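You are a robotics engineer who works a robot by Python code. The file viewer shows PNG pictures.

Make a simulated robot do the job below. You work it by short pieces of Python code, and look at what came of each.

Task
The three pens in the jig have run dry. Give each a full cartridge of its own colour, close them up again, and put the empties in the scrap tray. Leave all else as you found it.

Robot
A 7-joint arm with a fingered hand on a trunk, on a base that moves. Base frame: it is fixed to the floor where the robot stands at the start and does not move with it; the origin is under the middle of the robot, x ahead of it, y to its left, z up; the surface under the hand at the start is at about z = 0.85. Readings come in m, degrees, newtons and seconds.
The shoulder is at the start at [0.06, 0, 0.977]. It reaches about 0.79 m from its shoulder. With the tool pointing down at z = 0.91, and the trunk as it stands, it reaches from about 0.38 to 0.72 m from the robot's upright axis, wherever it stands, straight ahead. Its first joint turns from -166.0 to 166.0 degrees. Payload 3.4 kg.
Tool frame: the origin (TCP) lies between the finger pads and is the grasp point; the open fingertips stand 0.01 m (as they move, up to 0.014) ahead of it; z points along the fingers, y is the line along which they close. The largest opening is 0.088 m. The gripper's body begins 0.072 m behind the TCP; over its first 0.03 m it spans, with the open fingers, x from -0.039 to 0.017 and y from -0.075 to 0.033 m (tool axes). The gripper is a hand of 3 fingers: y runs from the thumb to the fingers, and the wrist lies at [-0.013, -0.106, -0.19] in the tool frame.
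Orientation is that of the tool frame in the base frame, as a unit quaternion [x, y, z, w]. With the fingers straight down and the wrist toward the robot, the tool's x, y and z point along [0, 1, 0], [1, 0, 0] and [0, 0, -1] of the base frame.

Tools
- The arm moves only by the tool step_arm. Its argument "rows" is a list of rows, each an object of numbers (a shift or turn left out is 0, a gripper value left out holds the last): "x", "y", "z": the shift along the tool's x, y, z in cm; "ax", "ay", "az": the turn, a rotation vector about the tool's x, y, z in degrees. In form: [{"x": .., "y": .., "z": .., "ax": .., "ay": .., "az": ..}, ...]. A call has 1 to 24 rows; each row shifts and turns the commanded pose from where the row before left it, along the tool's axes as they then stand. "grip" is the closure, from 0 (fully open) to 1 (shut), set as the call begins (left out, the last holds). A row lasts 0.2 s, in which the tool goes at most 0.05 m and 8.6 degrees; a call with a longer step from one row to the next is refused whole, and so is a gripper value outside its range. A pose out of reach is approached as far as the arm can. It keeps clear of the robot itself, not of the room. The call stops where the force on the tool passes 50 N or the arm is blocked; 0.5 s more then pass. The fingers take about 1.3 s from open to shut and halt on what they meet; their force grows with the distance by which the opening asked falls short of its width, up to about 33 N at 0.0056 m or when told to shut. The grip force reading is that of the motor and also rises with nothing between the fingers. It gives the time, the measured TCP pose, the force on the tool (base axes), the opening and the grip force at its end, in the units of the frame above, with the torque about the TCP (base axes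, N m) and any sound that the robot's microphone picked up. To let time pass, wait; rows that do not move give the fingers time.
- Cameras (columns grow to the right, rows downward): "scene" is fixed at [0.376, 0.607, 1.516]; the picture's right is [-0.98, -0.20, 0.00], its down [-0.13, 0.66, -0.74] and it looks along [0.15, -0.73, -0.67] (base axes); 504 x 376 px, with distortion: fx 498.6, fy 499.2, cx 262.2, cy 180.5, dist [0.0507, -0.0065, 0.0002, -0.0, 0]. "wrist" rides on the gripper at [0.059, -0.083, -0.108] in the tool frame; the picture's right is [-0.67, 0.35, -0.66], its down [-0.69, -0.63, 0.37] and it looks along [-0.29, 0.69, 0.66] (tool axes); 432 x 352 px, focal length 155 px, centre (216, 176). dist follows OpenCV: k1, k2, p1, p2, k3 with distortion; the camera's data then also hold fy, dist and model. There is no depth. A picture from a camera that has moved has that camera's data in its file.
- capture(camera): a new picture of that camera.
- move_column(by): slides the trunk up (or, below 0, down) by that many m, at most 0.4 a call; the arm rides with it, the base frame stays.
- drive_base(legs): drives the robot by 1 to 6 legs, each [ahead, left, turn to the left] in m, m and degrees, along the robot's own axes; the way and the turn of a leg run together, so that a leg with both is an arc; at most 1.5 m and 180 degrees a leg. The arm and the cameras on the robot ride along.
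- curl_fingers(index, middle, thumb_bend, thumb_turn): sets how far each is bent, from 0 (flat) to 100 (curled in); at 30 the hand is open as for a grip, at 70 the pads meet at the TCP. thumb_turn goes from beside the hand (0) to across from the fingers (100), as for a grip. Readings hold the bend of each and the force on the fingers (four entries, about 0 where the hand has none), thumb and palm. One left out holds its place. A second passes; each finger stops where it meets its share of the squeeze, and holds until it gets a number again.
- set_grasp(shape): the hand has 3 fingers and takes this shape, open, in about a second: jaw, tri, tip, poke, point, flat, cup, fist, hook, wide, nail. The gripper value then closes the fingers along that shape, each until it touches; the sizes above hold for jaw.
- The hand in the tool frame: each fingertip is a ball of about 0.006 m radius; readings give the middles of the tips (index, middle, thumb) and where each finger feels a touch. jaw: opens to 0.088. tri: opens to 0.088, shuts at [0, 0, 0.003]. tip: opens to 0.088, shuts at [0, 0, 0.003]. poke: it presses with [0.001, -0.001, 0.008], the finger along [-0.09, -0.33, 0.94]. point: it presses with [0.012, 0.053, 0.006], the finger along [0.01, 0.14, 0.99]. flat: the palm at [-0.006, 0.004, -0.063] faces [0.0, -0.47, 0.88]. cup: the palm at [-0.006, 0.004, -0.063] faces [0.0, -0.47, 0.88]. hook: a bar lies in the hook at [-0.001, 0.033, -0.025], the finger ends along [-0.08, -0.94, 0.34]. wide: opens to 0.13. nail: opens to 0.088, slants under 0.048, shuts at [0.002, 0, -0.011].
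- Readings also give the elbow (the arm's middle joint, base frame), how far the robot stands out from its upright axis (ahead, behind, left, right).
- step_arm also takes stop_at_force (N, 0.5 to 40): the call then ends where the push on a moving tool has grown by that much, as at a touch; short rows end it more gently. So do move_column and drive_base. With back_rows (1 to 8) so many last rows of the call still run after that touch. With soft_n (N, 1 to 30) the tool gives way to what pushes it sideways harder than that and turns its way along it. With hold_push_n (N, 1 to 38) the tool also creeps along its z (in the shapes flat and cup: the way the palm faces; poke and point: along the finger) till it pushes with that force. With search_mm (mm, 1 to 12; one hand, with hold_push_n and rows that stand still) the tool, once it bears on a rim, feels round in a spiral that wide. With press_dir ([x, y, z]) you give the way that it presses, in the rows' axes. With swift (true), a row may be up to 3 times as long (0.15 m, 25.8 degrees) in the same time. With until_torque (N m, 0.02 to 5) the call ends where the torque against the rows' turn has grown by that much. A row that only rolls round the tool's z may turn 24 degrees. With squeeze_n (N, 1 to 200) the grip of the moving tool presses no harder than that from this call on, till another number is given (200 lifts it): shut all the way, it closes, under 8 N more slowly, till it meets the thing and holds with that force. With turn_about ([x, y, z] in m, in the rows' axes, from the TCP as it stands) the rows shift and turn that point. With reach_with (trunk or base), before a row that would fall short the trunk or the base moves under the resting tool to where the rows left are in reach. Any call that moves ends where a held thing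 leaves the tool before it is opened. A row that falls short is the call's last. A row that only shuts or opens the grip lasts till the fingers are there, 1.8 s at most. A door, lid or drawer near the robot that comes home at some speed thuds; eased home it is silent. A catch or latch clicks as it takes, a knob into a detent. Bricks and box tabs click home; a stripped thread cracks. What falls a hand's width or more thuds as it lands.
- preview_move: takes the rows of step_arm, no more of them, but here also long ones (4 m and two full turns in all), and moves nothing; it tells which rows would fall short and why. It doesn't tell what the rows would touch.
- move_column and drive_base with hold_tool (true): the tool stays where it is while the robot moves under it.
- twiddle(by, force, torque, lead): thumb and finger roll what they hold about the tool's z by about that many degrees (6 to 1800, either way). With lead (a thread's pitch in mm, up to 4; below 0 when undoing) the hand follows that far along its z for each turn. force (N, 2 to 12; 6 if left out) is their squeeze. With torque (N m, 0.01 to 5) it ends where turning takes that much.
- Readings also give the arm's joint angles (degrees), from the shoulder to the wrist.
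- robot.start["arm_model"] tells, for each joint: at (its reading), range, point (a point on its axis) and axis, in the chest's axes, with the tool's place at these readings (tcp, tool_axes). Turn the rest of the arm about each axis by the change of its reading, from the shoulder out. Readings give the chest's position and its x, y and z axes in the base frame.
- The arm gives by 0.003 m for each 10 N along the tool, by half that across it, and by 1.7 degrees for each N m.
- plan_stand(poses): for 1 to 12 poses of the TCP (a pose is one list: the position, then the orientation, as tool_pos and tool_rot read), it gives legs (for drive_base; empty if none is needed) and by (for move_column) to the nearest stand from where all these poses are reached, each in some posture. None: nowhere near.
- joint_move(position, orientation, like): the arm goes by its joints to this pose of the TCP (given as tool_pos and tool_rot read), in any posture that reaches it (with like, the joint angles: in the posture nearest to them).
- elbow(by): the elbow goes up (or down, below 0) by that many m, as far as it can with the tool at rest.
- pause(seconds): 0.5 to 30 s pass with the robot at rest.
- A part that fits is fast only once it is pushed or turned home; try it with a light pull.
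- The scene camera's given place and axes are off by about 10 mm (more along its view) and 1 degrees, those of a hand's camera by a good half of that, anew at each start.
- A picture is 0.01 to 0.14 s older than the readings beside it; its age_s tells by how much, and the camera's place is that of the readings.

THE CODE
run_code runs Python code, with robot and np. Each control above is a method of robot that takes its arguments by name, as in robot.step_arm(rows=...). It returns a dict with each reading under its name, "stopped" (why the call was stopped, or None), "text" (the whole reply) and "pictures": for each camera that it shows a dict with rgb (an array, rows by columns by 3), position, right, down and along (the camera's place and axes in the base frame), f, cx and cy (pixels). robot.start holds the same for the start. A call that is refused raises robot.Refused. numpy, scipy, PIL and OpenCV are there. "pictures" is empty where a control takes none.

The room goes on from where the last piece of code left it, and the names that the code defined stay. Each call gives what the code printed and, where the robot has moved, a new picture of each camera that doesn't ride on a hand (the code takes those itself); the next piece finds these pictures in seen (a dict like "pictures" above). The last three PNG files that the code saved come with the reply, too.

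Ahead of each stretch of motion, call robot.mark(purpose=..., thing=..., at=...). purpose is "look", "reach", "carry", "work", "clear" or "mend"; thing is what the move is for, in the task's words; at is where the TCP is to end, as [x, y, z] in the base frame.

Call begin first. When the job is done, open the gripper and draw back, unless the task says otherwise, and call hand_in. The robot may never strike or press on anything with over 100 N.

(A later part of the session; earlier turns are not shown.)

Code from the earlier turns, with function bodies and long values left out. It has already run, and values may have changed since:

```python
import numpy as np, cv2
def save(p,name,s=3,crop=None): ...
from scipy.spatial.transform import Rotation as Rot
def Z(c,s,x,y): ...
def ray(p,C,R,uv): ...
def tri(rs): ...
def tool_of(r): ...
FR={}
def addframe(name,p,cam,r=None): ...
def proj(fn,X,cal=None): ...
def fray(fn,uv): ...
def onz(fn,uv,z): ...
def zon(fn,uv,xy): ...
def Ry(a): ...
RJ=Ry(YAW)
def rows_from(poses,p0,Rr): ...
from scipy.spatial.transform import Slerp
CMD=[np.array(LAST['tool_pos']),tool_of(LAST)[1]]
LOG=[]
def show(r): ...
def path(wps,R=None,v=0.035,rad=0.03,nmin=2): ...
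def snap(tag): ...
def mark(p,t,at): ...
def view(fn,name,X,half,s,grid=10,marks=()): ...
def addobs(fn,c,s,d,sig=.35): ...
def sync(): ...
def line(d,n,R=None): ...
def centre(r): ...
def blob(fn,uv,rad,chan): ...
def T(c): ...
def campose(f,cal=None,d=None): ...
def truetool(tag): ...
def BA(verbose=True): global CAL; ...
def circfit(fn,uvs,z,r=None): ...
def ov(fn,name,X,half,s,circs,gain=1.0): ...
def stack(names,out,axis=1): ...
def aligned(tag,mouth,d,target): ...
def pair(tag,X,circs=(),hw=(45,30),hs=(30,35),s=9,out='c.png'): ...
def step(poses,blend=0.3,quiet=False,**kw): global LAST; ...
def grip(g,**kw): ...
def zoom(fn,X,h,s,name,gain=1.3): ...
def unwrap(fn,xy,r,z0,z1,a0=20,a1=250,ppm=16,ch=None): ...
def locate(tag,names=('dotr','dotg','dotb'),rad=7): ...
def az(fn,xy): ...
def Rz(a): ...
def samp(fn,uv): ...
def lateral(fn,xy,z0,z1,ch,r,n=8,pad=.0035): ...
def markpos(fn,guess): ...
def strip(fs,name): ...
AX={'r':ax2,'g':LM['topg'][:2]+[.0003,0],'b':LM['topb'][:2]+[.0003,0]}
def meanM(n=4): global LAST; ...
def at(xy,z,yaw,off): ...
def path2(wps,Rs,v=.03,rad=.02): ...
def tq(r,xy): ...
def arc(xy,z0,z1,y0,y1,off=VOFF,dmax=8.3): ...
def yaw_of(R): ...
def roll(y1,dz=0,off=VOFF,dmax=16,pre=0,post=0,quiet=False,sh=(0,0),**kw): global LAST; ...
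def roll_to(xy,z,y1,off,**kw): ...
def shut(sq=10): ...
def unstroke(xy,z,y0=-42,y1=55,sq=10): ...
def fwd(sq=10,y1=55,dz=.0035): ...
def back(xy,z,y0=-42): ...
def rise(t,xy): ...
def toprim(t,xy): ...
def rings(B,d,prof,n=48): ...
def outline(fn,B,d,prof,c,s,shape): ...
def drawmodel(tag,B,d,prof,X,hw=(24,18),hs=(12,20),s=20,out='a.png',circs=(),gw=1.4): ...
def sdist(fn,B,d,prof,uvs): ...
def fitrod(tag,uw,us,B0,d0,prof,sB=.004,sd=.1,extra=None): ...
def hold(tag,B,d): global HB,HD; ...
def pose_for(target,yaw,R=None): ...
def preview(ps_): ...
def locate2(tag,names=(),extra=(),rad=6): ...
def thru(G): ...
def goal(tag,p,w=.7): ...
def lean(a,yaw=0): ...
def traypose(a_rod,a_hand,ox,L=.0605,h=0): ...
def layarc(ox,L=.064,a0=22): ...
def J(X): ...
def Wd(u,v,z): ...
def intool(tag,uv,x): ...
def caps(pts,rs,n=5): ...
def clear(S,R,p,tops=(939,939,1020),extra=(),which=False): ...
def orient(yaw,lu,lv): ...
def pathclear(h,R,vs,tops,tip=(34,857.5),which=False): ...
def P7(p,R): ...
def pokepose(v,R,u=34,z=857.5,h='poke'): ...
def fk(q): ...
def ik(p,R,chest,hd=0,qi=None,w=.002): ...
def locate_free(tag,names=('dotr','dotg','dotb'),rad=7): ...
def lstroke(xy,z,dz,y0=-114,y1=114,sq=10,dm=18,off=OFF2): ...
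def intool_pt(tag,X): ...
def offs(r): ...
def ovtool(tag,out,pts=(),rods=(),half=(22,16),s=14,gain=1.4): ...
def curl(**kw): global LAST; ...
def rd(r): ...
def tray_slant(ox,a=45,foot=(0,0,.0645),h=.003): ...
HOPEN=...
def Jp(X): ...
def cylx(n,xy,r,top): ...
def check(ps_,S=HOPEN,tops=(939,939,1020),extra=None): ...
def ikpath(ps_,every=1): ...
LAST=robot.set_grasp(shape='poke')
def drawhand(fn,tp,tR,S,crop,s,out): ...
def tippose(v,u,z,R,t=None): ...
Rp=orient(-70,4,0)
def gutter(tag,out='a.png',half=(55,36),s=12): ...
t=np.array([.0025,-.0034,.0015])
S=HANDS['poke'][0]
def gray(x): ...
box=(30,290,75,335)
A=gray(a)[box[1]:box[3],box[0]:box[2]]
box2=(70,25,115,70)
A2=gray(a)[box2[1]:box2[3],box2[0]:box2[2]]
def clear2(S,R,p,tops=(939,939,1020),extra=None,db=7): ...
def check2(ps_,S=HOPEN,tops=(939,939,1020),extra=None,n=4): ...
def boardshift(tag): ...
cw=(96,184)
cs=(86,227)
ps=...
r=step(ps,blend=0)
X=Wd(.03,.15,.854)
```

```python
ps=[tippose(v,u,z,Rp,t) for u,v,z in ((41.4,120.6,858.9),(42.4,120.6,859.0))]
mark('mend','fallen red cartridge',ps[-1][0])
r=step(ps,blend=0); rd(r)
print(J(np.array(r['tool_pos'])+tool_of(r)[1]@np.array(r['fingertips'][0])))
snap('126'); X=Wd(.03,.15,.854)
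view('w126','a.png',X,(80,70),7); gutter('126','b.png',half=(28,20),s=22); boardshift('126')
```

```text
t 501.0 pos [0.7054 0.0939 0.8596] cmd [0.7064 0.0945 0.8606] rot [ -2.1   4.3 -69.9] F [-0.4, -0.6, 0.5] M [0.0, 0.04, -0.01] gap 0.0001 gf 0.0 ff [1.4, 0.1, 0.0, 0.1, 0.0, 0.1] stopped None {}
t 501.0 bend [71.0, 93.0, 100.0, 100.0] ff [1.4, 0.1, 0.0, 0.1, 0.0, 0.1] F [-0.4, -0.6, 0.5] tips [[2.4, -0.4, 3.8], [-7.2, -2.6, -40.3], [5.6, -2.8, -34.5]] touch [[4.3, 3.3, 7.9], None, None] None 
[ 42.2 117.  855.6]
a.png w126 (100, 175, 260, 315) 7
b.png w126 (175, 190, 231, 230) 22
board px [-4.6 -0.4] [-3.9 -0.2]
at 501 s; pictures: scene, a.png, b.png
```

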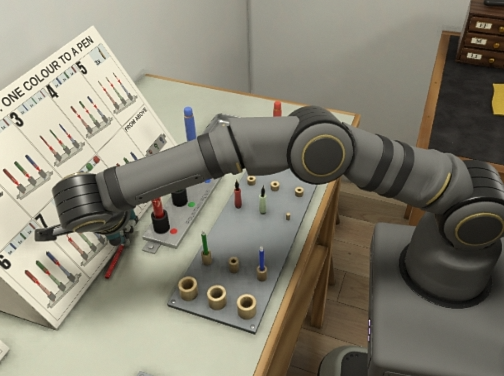

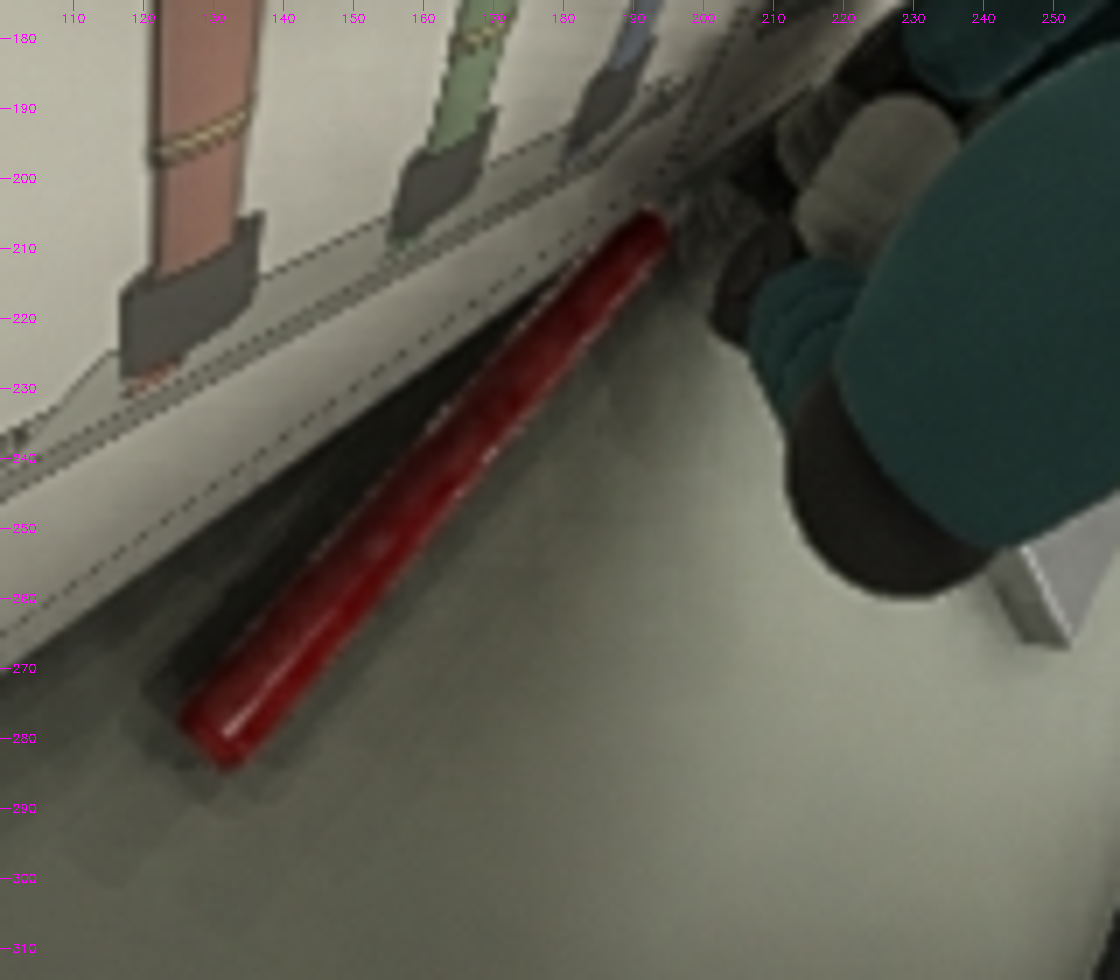

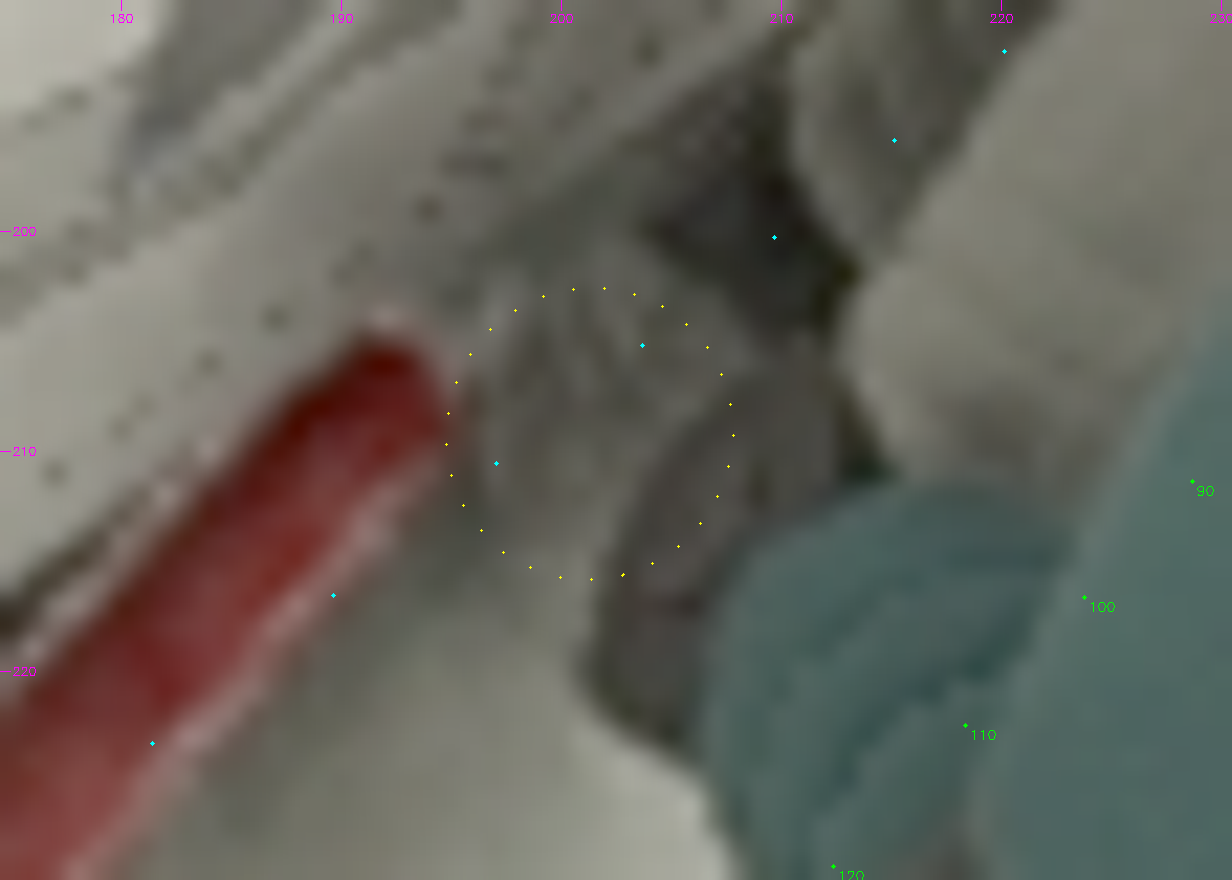

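```python
cw=(100,175)
Pb=J(onz('w126',Z(cw,7,215,735),.8537)); Ps=J(onz('w126',Z(cw,7,655,226),.8537)); print(Pb,Ps,np.degrees(np.arctan2(Ps[0]-Pb[0],Pb[1]-Ps[1])))
w=[tippose(v,u,z,Rp,t)[0] for u,v,z in ((39.5,120,861),(40,124,870),(49,162,869),(48.2,164,866.5),(44.3,164,859.6))]
ps=path(w,Rp,v=.009,rad=.004)
check2(ps,S); print(len(ps))
mark('mend','fallen red cartridge',ps[-1][0])
r=step(ps,blend=0); rd(r)
print(J(np.array(r['tool_pos'])+tool_of(r)[1]@np.array(r['fingertips'][0])))
snap('127'); X=Wd(.03,.15,.854)
view('w127','a.png',X,(60,50),9); view('s127','b.png',X,(36,32),14); boardshift('127')
```

```text
[ 36.2 187.3 853.7] [ 48.3 122.4 853.7] 10.561010691196378
[(2.4, 'board', [2, 2, 2], 8), (2.7, 'table', [2, 2, 2], 9), (17.9, 'jig', [-8, 13, -18], 0), (23.1, 'tab', [2, 2, 2], 0)]
10
t 503.6 pos [0.7141 0.135  0.8641] cmd [0.7154 0.137  0.8612] rot [ -1.9   4.  -70. ] F [0.6, -2.4, 11.5] M [-0.04, 0.02, 0.0] gap 0.0001 gf 0.2 ff [11.0, 0.1, 0.0, 0.1, 0.0, 0.0] stopped None {}
t 503.6 bend [72.0, 93.0, 100.0, 100.0] ff [11.0, 0.1, 0.0, 0.1, 0.0, 0.0] F [0.6, -2.4, 11.5] tips [[2.7, -1.1, 1.9], [-7.2, -2.6, -40.3], [5.6, -2.8, -34.5]] touch [[-0.4, -0.4, 7.7], None, None] None 
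[ 44.3 159.7 862. ]
a.png w127 (148, 167, 268, 267) 9
b.png s127 (86, 227, 158, 291) 14
board px [-4.5 -0.6] [-3.9 -0.2]
at 504 s; pictures: scene, a.png, b.png
```

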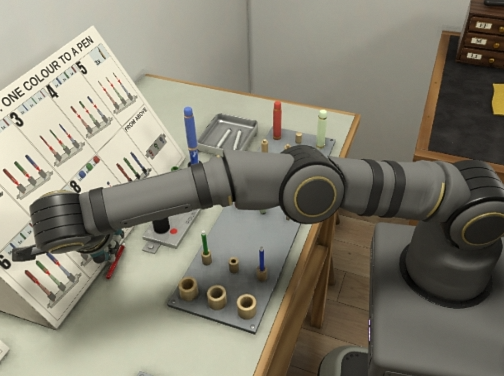

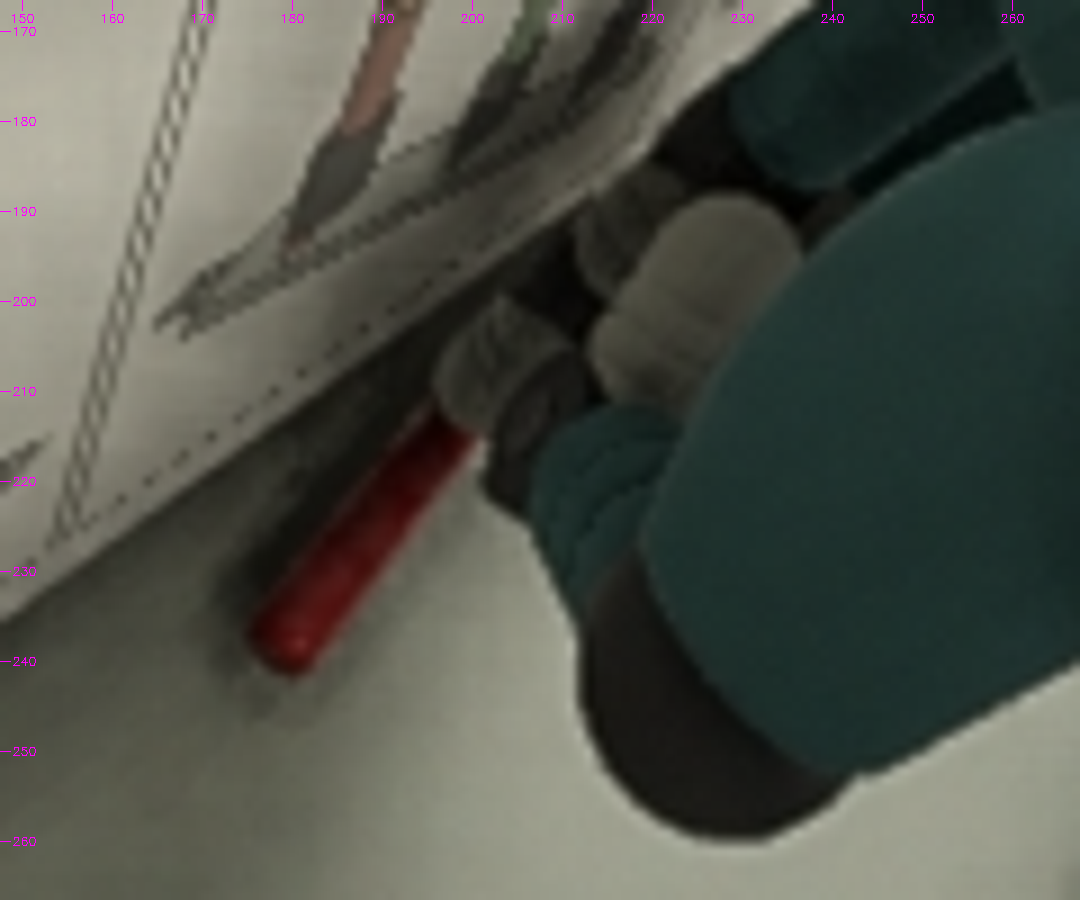

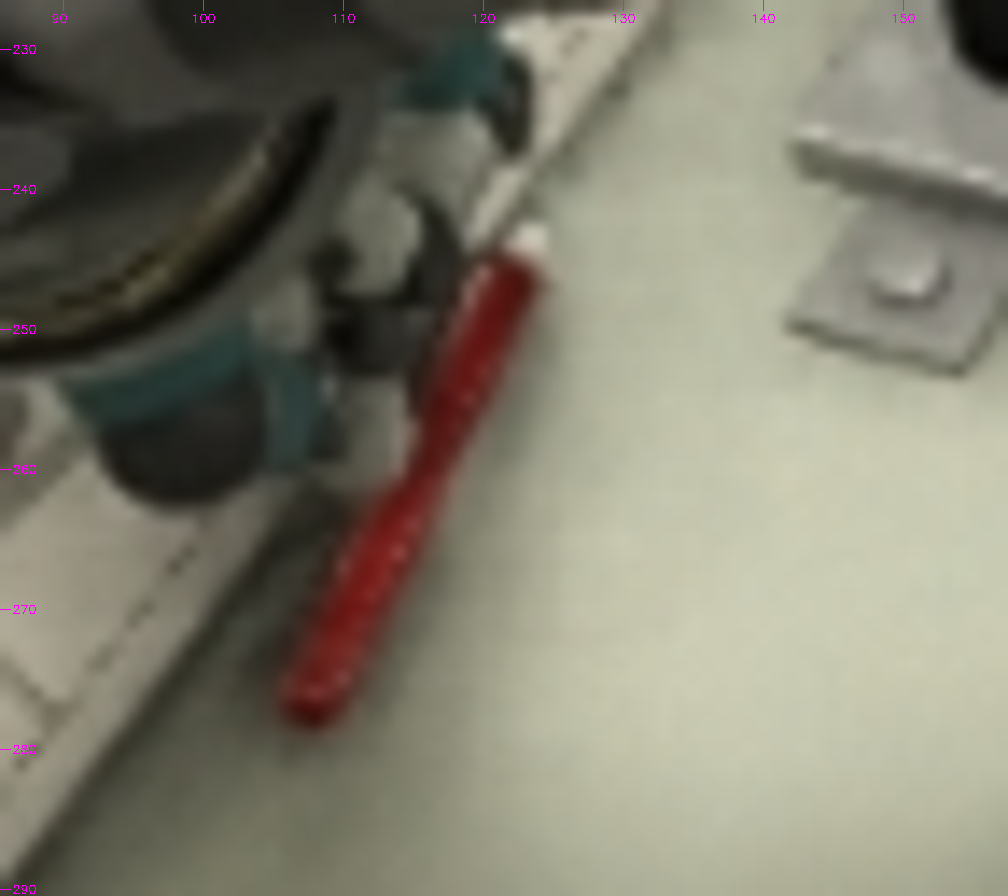

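```python
w=[tippose(v,u,z,Rp,t)[0] for u,v,z in ((44.8,164.5,866.5),(49,181,866),(46,182,859.4))]
ps=path(w,Rp,v=.006,rad=.003)
check2(ps,S); print(len(ps))
mark('mend','fallen red cartridge',ps[-1][0])
r=step(ps,blend=0); rd(r)
print(J(np.array(r['tool_pos'])+tool_of(r)[1]@np.array(r['fingertips'][0])))
snap('128'); X=Wd(.03,.16,.854)
view('s128','b.png',X,(36,32),14); boardshift('128')
if r['finger forces'][0]<2.5:
    w=[tippose(v,u,z,Rp,t)[0] for u,v,z in ((30,179,859.3),(13,170,859.3))]
    ps=path(w,Rp,v=.005,rad=.01); mark('mend','fallen red cartridge',ps[-1][0])
    r=step(ps,blend=0,stop_at_force=4); rd(r)
    print(J(np.array(r['tool_pos'])+tool_of(r)[1]@np.array(r['fingertips'][0])))
    snap('129'); view('w129','a.png',X,(70,60),8); view('s129','c.png',Wd(.02,.15,.854),(36,32),14); boardshift('129')
```

```text
[(1.2, 'board', [2, 2, 2], 6), (2.5, 'table', [2, 2, 2], 6), (38.3, 'tab', [-9, 28, -21], 0), (39.4, 'jig', [-9, 28, -21], 0)]
7
t 505.1 pos [0.7179 0.1462 0.8652] cmd [0.72   0.1545 0.861 ] rot [ -1.6   3.8 -69.5] F [0.5, -1.0, -0.2] M [0.02, 0.0, -0.04] gap 0.0001 gf 0.1 ff [0.0, 0.0, 0.1, 0.0, 0.0, 0.0] stopped None {}
t 505.1 bend [71.0, 93.0, 100.0, 100.0] ff [0.0, 0.0, 0.1, 0.0, 0.0, 0.0] F [0.5, -1.0, -0.2] tips [[2.0, 0.5, 3.0], [-7.2, -2.6, -40.3], [5.6, -2.8, -34.5]] touch [] None 
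[ 46.1 169.6 862.1]
b.png s128 (83, 231, 155, 295) 14
board px [-4.5 -0.5] [-3.9 -0.2]
t 507.7 pos [0.6829 0.1391 0.8655] cmd [0.6855 0.148  0.8609] rot [ -1.8   3.8 -69.4] F [-0.6, 0.0, 0.3] M [-0.01, 0.0, 0.01] gap 0.0001 gf 0.0 ff [0.0, 0.0, 0.0, 0.0, 0.0, 0.0] stopped None {}
t 507.7 bend [71.0, 93.0, 100.0, 100.0] ff [0.0, 0.0, 0.0, 0.0, 0.0, 0.0] F [-0.6, 0.0, 0.3] tips [[2.6, 0.2, 3.2], [-7.2, -2.6, -40.3], [5.6, -2.8, -34.5]] touch [] None 
[ 13.1 157.4 862.1]
a.png w129 (115, 135, 255, 255) 8
c.png s129 (91, 228, 163, 292) 14
board px [-4.6 -0.4] [-3.9 -0.2]
at 508 s; pictures: scene, b.png, a.png, c.png
```

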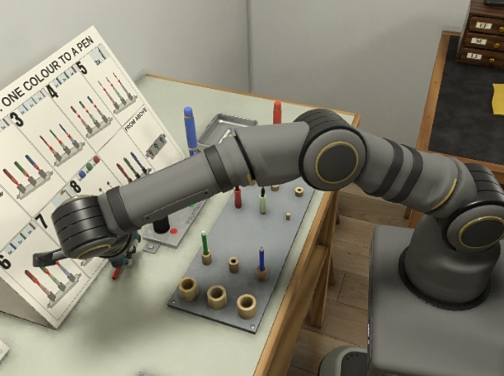

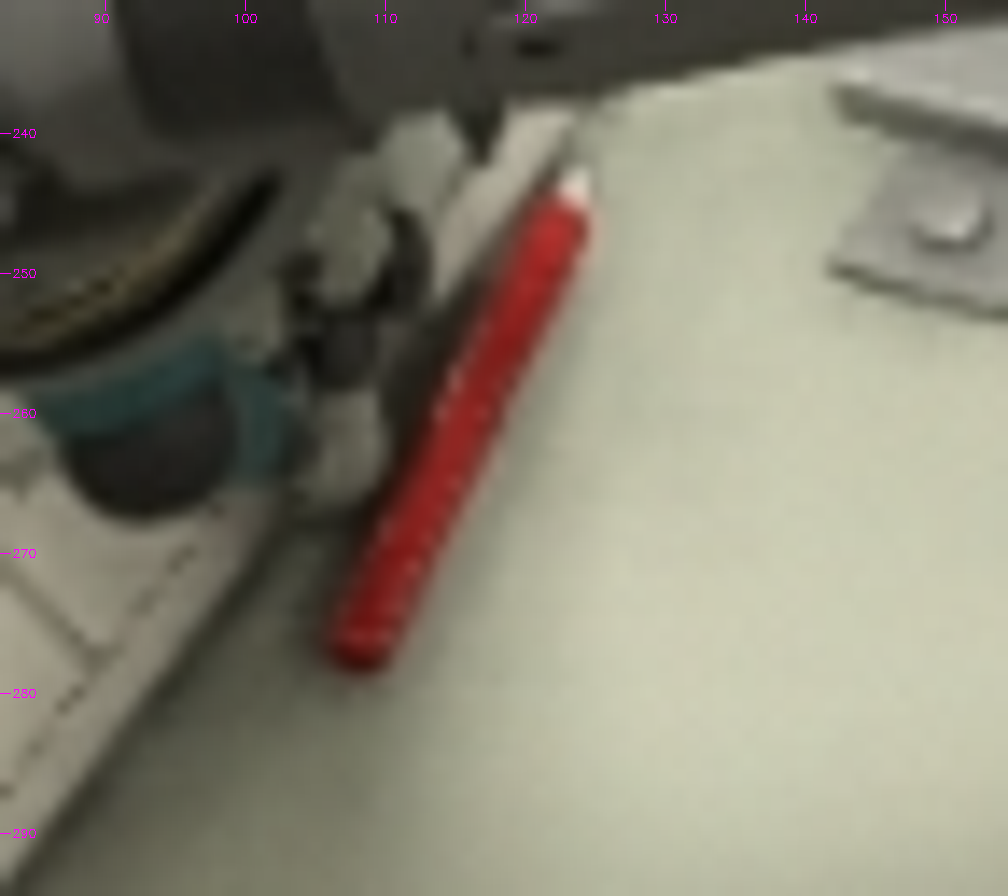

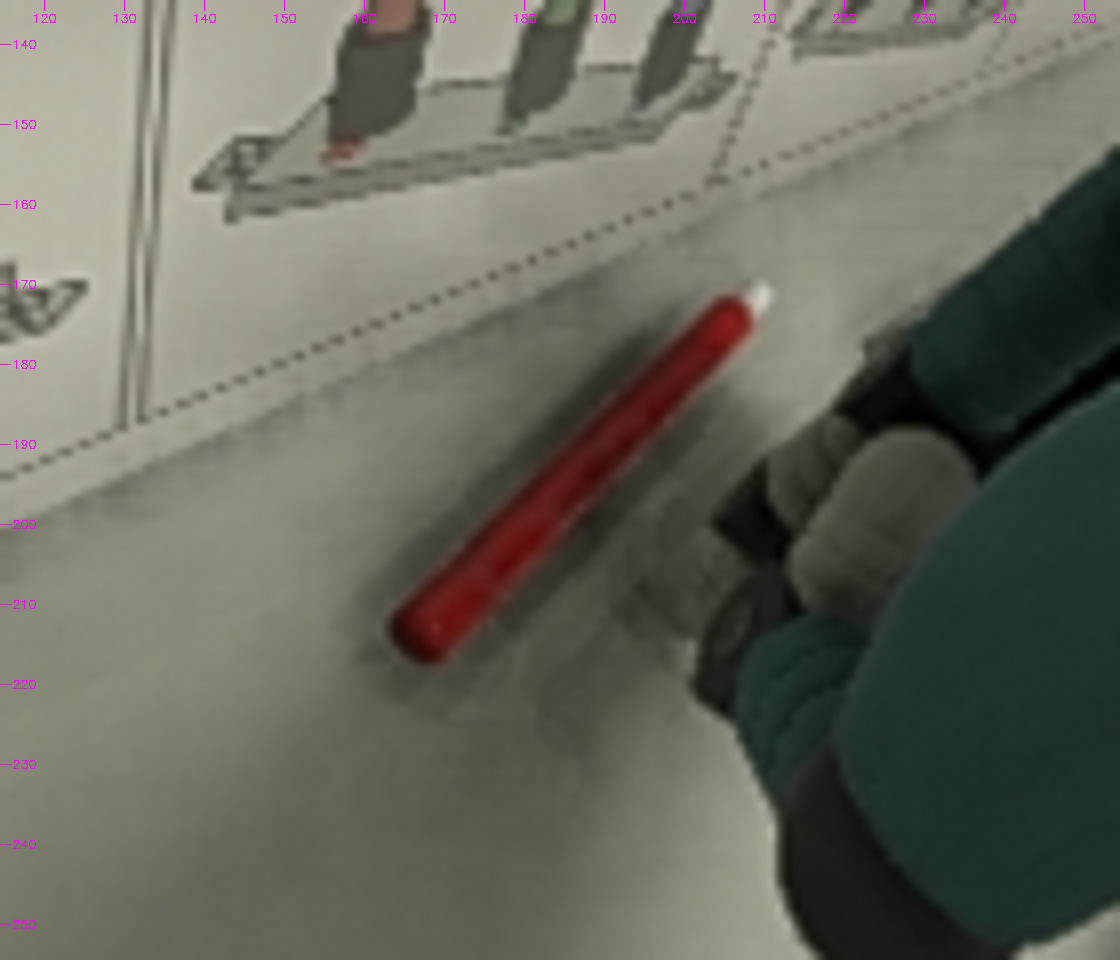

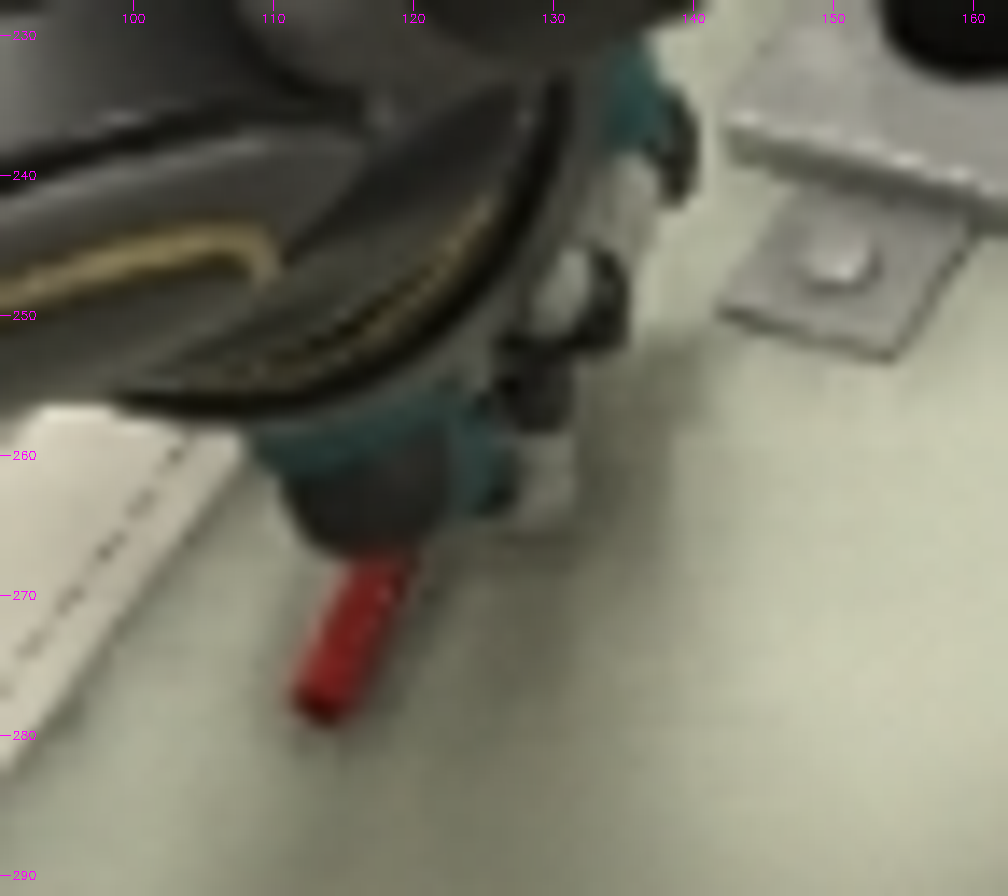

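```python
for q in LOG[-4:]: print(q['joint angles'],q['elbow'],q['chest position'],q['joints allow a turn about the tool\'s z of'])
print(LOG[-2]['text']); print(LOG[-1]['text'][:400])
cw=(115,135); cs=(91,228)
print('bottom',J(onz('w129',Z(cw,8,424,632),.8537)),J(onz('s129',Z(cs,14,322,700),.8537)),'shoulder',J(onz('w129',Z(cw,8,735,312),.8537)),'tip',J(onz('w129',Z(cw,8,765,290),.8537)))
print('foot',J(onz('w129',Z(cw,8,10,528),.85)),J(onz('w129',Z(cw,8,700,222),.85)),J(onz('w129',Z(cw,8,1100,52),.85)))
print([ (j['range']) for j in robot.start['arm_model']['joints']] if 'joints' in robot.start['arm_model'] else robot.start['arm_model'])
```

```text
[-8.0, 56.9, 21.2, 49.3, -51.5, 89.9, 106.5] [0.4036, 0.0753, 1.0945] [0.1099, 0.0305, 0.9783] [10.0, -170.0]
[-15.7, 66.7, 20.0, 29.9, -52.0, 97.6, 102.9] [0.4086, 0.1086, 1.0521] [0.1092, 0.0302, 0.9791] [0.0, -160.0]
[-19.4, 73.0, 18.0, 16.2, -51.6, 101.7, 97.9] [0.4145, 0.1285, 1.0189] [0.1116, 0.0305, 0.9734] [0.0, 0.0]
[-14.1, 52.8, 18.2, 53.5, -47.3, 91.1, 110.6] [0.39, 0.0958, 1.1045] [0.1119, 0.0303, 0.9732] [10.0, -180.0]
clock: 505.1
tool_pos: [0.7179, 0.1462, 0.8652]
tool_rot: [0.995, 0.097, -0.032, -0.01]
wrist_force: [0.5, -1.0, -0.2]
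moment: [0.02, 0.0, -0.04]
finger_gap: 0.0001
grasp_force: 0.1
shape: poke
bend: [71.0, 93.0, 100.0, 100.0]
finger forces: [0.0, 0.0, 0.1, 0.0, 0.0, 0.0]
fingertips: [[0.002, 0.0005, 0.003], [-0.0072, -0.0026, -0.0403], [0.0056, -0.0028, -0.0345]]
joint angles: [-19.4, 73.0, 18.0, 16.2, -51.6, 101.7, 97.9]
elbow: [0.4145, 0.1285, 1.0189]
out of reach, approached as far as the arm can: row 5 (row 5: the arm is stretched; short by 0.007 m and 0.0 degrees)
joints allow a turn about the tool's z of: [0.0, 0.0]
trunk travel left (down, up): [-0.451, 0.139]
robot x, y, heading: [0.1118, 0.0325, -0.3]
stands out: [0.672, 0.263, 0.273, 0.266]
chest position: [0.1116, 0.0305, 0.9734]
chest axes: [[1.0, 0.0001, -0.0002], [-0.0001, 1.0, -0.0009], [0.0002, 0.0009, 1.0]]
clock: 507.7
tool_pos: [0.6829, 0.1391, 0.8655]
tool_rot: [0.995, 0.098, -0.033, -0.009]
wrist_force: [-0.6, 0.0, 0.3]
moment: [-0.01, 0.0, 0.01]
finger_gap: 0.0001
grasp_force: 0.0
shape: poke
bend: [71.0, 93.0, 100.0, 100.0]
finger forces: [0.0, 0.0, 0.0, 0.0, 0.0, 0.0]
fingertips: [[0.0026, 0.0002, 0.0032], [-0.0072, -0.0026, -0.0403], [0.0056, -0.0028, -0.0345]]
joint angles: [-14.1, 52.8, 18.
bottom [ 25.2 183.9 853.7] [ 24.3 186.6 853.7] shoulder [ 38.4 120.7 853.7] tip [ 39.  112.9 853.7]
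foot [ 52.6 210.6 850. ] [ 52.1 114.5 850. ] [ 49.9 -35.7 850. ]
{'at': [-4.21, -10.24, 2.89, 102.93, -4.96, 50.63, 9.11], 'range': [[-164.0, 164.0], [-84.0, 118.0], [-147.0, 147.0], [2.0, 147.0], [-164.0, 164.0], [-115.0, 115.0], [-172.0, 172.0]], 'point': [[0.0604, -0.0005, -0.1532], [0.0605, -0.0006, 0.0003], [0.0467, -0.0016, 0.0772], [0.0479, 0.0001, 0.2626], [0.1481, 0.0127, 0.2921], [0.3574, 0.0386, 0.2821], [0.3996, 0.0386, 0.2261]], 'axis': [[-0.0005, 0.0006, -1.0], [-0.0735, 0.9973, 0.0006], [-0.1768, -0.0136, 0.9842], [-0.1229, 0.9924, -0.0083], [0.9913, 0.1224, -0.0476], [-0.1265, 0.9874, -0.0946], [0.6015, 0.0005, -0.7989]], 'slides': [False, False, False, False, False, False, False], 'tcp': [0.4633, 0.0514, 0.0922], 'tool_axes': [[0.0, 1.0, 0.0006], [1.0, 0.0, -0.0004], [-0.0004, 0.0006, -1.0]]}
at 508 s; pictures: none, as the robot has not moved
```

```python
CMD[0],CMD[1]=tool_of(LAST); t2=np.array([.0023,0,.0028])
w=[tippose(v,u,z,Rp,t2)[0] for u,v,z in ((18,157,867),(44.5,153,867.5),(43.8,153,857.4))]
ps=path(w,Rp,v=.008,rad=.004); check2(ps,S); preview(ps)
mark('mend','fallen red cartridge',ps[-1][0])
r=step(ps,blend=0); rd(r)
tipJ=J(np.array(r['tool_pos'])+tool_of(r)[1]@np.array(r['fingertips'][0])); print(tipJ)
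if r['finger forces'][0]<2.5 and tipJ[2]<859 and 'out of reach' not in r['text']:
    ps=path([tippose(150,21,857.4,Rp,t2)[0]],Rp,v=.004); mark('mend','fallen red cartridge',ps[-1][0])
    r=step(ps,blend=0); rd(r)
    print(J(np.array(r['tool_pos'])+tool_of(r)[1]@np.array(r['fingertips'][0])))
snap('130'); view('w130','a.png',Wd(.015,.15,.854),(70,60),8); view('s130','c.png',Wd(.02,.15,.854),(36,32),14); boardshift('130')
```

```text
[(1.9, 'table', [2, 2, 2], 7), (3.1, 'board', [2, 2, 2], 7), (27.1, 'tab', [-9, 28, -21], 0), (31.5, 'jig', [-9, 28, -21], 7)]
every row is in reach
fingertips at the last pose, as now bent (base frame): [[0.714, 0.131, 0.858], [0.708, 0.131, 0.901], [0.719, 0.134, 0.894]]
t 509.9 pos [0.712  0.1303 0.8606] cmd [0.7127 0.1296 0.8603] rot [ -1.7   3.7 -69.9] F [-0.5, -0.4, -0.9] M [0.01, 0.01, 0.0] gap 0.0001 gf 0.1 ff [0.0, 0.0, 0.1, 0.0, 0.1, 0.1] stopped None {}
t 509.9 bend [71.0, 93.0, 100.0, 100.0] ff [0.0, 0.0, 0.1, 0.0, 0.1, 0.1] F [-0.5, -0.4, -0.9] tips [[2.6, 0.2, 3.2], [-7.2, -2.6, -40.3], [5.6, -2.8, -34.5]] touch [] None 
[ 43.3 153.5 857.2]
t 512.0 pos [0.6894 0.1323 0.8602] cmd [0.6898 0.1304 0.8603] rot [ -1.7   3.7 -69.9] F [-0.3, 0.0, -0.1] M [0.03, -0.03, 0.02] gap 0.0001 gf 0.0 ff [0.1, 0.0, 0.0, 0.0, 0.0, 0.0] stopped None {}
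t 512.0 bend [71.0, 93.0, 100.0, 100.0] ff [0.1, 0.0, 0.0, 0.0, 0.0, 0.0] F [-0.3, 0.0, -0.1] tips [[2.6, 0.2, 3.2], [-7.2, -2.6, -40.3], [5.6, -2.8, -34.5]] touch [] None 
[ 20.7 151.8 856.8]
a.png w130 (133, 153, 273, 273) 8
c.png s130 (91, 228, 163, 292) 14
board px [-4.6 -0.5] [-3.9 -0.2]
at 512 s; pictures: scene, a.png, c.png
```

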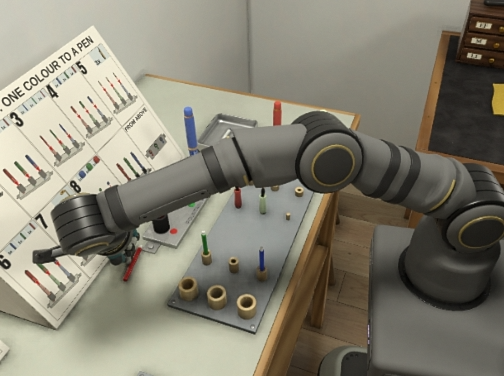

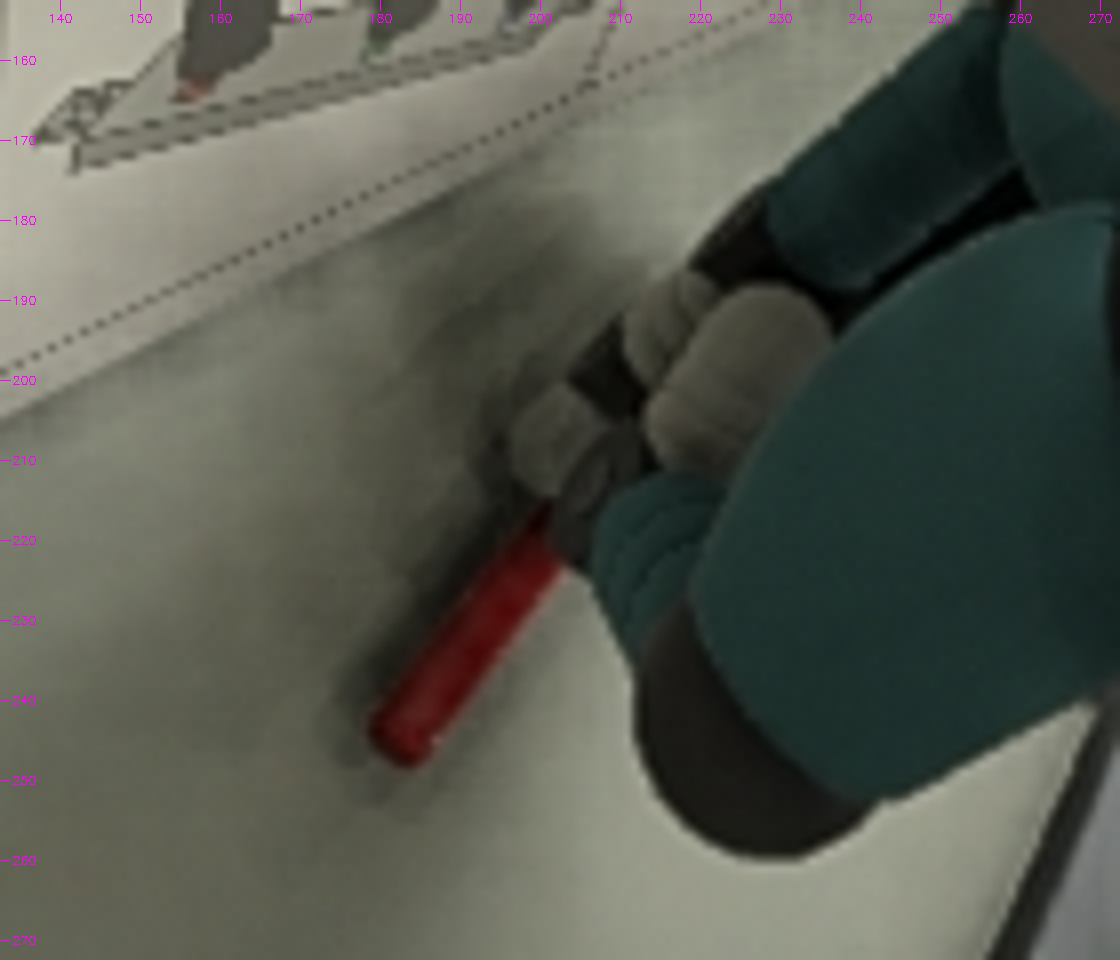

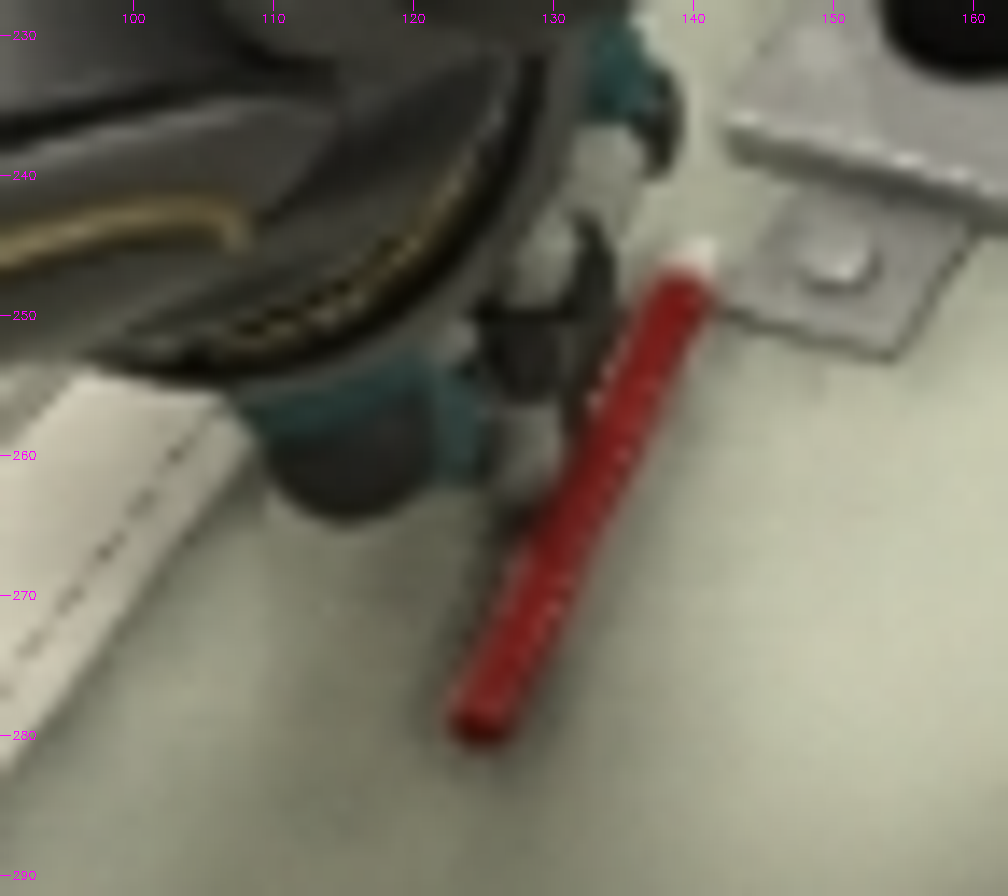

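```python
cw=(133,153); cs=(91,228)
print('bottom',J(onz('w130',Z(cw,8,402,738),.8537)),J(onz('s130',Z(cs,14,480,718),.8537)),'shoulder',J(onz('s130',Z(cs,14,682,285),.8537)),'tip',J(onz('s130',Z(cs,14,702,248),.8537)))
print('jscrew',J(onz('s130',Z(cs,14,838,260),.8535)))
def side(az,a=90): return Rz(az)@lean(a)
ch=np.array(LAST['chest position'])
for az in (0,-10,-15,-20,-30):
    R=side(az); p=np.r_[AX['r'][:2],.951]
    q=np.array(LAST['joint angles'],float)
    R0=Rz(12)@RJ; p0=Wd(.012,.137,.90)
    q,e=ik(p0,R0,ch,qi=q,w=.01); sl=Slerp([0,1],Rot.from_matrix([R0,R]))
    for s_ in np.linspace(0,1,10):
        q,e=ik(p0+(p+[0,0,.05]-p0)*s_,sl(s_).as_matrix(),ch,qi=q,w=.01)
    q,e=ik(p,R,ch,qi=q,w=.01)
    print(az,np.round(q),round(e,1),'cam',J(p+R@[.059,-.083,-.108]),'wrist',J(p+R@[-.013,-.106,-.19]), 'pts',[J(x+ch).tolist() for x in fk(q)[2][3:]])
print(np.round(HOPEN[HOPEN[:,2]<-60]))
```

```text
bottom [  6.6 182.4 853.7] [  6.  182.9 853.7] shoulder [ 16.9 119.1 853.7] tip [ 17.6 113.2 853.7]
jscrew [  1.1 109.3 853.5]
0 [-29.  45.  -0.  84. -89.  91.  39.] 0.0 cam [-82.6 177.9 892. ] wrist [-105.6  259.9  964. ] pts [[-311.9, 96.5, 1132.4], [-234.4, 157.9, 1096.5], [-105.6, 259.7, 963.7], [-63.4, 203.7, 963.7]]
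-10 [-28.  53.  -0.  69. -84.  99.  33.] 0.0 cam [-62.6 190.6 892. ] wrist [-71.  275.4 964. ] pts [[-293.8, 105.4, 1102.2], [-212.5, 167.5, 1077.5], [-71.0, 275.2, 963.7], [-39.1, 212.8, 963.7]]
-15 [-28.  58.  -0.  61. -83. 103.  30.] 0.0 cam [-51.8 195.7 892. ] wrist [-52.8 280.8 964. ] pts [[-284.4, 108.7, 1083.8], [-201.2, 170.5, 1065.8], [-52.8, 280.7, 963.7], [-26.5, 215.7, 963.7]]
-20 [-27.  63.  -0.  52. -82. 107.  26.] 0.0 cam [-40.7 199.7 892. ] wrist [-34.2 284.7 964. ] pts [[-274.9, 111.0, 1061.8], [-190.0, 172.3, 1051.6], [-34.3, 284.5, 963.7], [-13.7, 217.5, 963.7]]
-30 [-26.  83. -13.  14. -74. 115.   8.] 0.9 cam [-17.5 204.9 892. ] wrist [  3.6 287.4 964. ] pts [[-257.4, 112.6, 969.8], [-174.7, 174.2, 990.5], [1.8, 287.0, 963.8], [10.8, 217.5, 963.8]]
[[ -13.   24.  -70.   11.]
 [ -13.   17.  -74.   12.]
 [ -13.   10.  -79.   12.]
 [ -13.    2.  -84.   13.]
 [ -13.   -5.  -88.   14.]
 [ -13.   -5.  -88.   14.]
 [ -13.  -11.  -91.   15.]
 [ -13.  -18.  -94.   16.]
 [ -13.  -24.  -97.   16.]
 [ -13.  -30. -100.   17.]
 [  -2.   24.  -70.   11.]
 [  -2.   17.  -74.   12.]
 [  -2.   10.  -79.   12.]
 [  -2.    2.  -84.   13.]
 [  -2.   -5.  -88.   14.]
 [  -2.   -5.  -88.   14.]
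 [  -2.  -11.  -91.   15.]
 [  -2.  -18.  -94.   16.]
 [  -2.  -24.  -97.   16.]
 [  -2.  -30. -100.   17.]
 [   9.   24.  -70.   11.]
 [   9.   17.  -74.   12.]
 [   9.   10.  -79.   12.]
 [   9.    2.  -84.   13.]
 [   9.   -5.  -88.   14.]
 [   9.   -5.  -88.   14.]
 [   9.  -11.  -91.   15.]
 [   9.  -18.  -94.   16.]
 [   9.  -24.  -97.   16.]
 [   9.  -30. -100.   17.]
 [  17.  -52. -116.    8.]
 [  14.  -42. -124.    8.]
 [   6.  -33. -130.    8.]
 [  -6.  -29. -134.    8.]
 [ -20.  -29. -134.    8.]
 [ -32.  -33. -130.    8.]
 [ -40.  -42. -124.    8.]
 [ -43.  -52. -116.    8.]
 [ -40.  -62. -108.    8.]
 [ -32.  -71. -102.    8.]
 [ -20.  -75.  -98.    8.]
 [  -6.  -75.  -98.    8.]
 [   6.  -71. -102.    8.]
 [  14.  -62. -108.    8.]
 [  19.  -64. -132.    8.]
 [  16.  -53. -140.    8.]
 [   7.  -44. -147.    8.]
 [  -6.  -39. -151.    8.]
 [ -20.  -39. -151.    8.]
 [ -33.  -44. -147.    8.]
 [ -42.  -53. -140.    8.]
 [ -45.  -64. -132.    8.]
 [ -42.  -75. -124.    8.]
 [ -33.  -84. -117.    8.]
 [ -20.  -89. -113.    8.]
 [  -6.  -89. -113.    8.]
 [   7.  -84. -117.    8.]
 [  16.  -75. -124.    8.]
 [  15.  -79. -152.    8.]
 [  12.  -69. -159.    8.]
 [   4.  -61. -165.    8.]
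 [  -7.  -57. -168.    8.]
 [ -19.  -57. -168.    8.]
 [ -30.  -61. -165.    8.]
 [ -38.  -69. -159.    8.]
 [ -41.  -79. -152.    8.]
 [ -38.  -89. -145.    8.]
 [ -30.  -97. -139.    8.]
 [ -19. -101. -136.    8.]
 [  -7. -101. -136.    8.]
 [   4.  -97. -139.    8.]
 [  12.  -89. -145.    8.]
 [ -13. -106. -190.   45.]
 [  62.  -95. -122.   22.]
 [  20.  -70. -125.    9.]
 [  35.  -79. -124.    9.]
 [  50.  -88. -124.    9.]
 [  10.   26.  -67.   10.]
 [ -10.   26.  -67.   10.]
 [   0.  -21.  -71.   12.]
 [   0.  -22.  -66.   12.]
 [   0.  -23.  -62.   12.]]
at 512 s; pictures: none, as the robot has not moved
```

```python
Rn=Rz(9.4)@RJ; PN=Wd(.0136,.1382,.8537)
p1=Wd(.021,.150,.885); p2=PN*[1,1,0]+[0,0,.900]-Rn@[.002,0,0]
ps=path2([p1,p2],[orient(-45,2,0),Rn],v=.012,rad=.01); print(len(ps)); check2(ps,S); check2(ps[-1:],HOPEN)
mark('mend','fallen red cartridge',p2)
r=step(ps); 
LAST=robot.set_grasp(shape='nail'); rd(LAST); print(LAST['finger_gap'])
snap('131'); save(FR['w131']['p'],'a.png',3); view('s131','b.png',Wd(.012,.14,.87),(45,45),11)
```

```text
20
[(2.7, 'table', [2, 2, 2], 0), (20.9, 'tab', [-9, 23, -20], 0), (23.3, 'board', [2, 2, 2], 0), (24.1, 'jig', [-9, 28, -21], 0)]
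[(32.9, 'board', [-9, 29, -24], 0), (39.4, 'tab', [-9, 4, 2], 0), (41.7, 'sock0', [-9, 4, 2], 0), (42.0, 'table', [5, 6, 2], 0)]
t 516.6 pos [0.6828 0.1184 0.9006] cmd [0.6827 0.1184 0.9002] rot [-0.  -0.2  9.1] F [-0.5, -0.6, -0.2] M [-0.03, 0.01, 0.02] gap 0.0001 gf 0.2 ff [0.1, 0.0, 0.0, 0.0, 0.0, 0.1] stopped None {}
t 517.5 bend [32.0, 93.0, 34.0, 98.0] ff [0.0, 0.0, 0.0, 0.0, 0.0, 0.0] F [0.4, 0.5, -0.2] tips [[0.7, 47.9, 1.9], [-7.2, -2.6, -40.3], [0.8, -46.9, 2.1]] touch [] None 
0.0779
b.png s131 (88, 206, 178, 296) 11
at 518 s; pictures: scene, a.png, b.png
```

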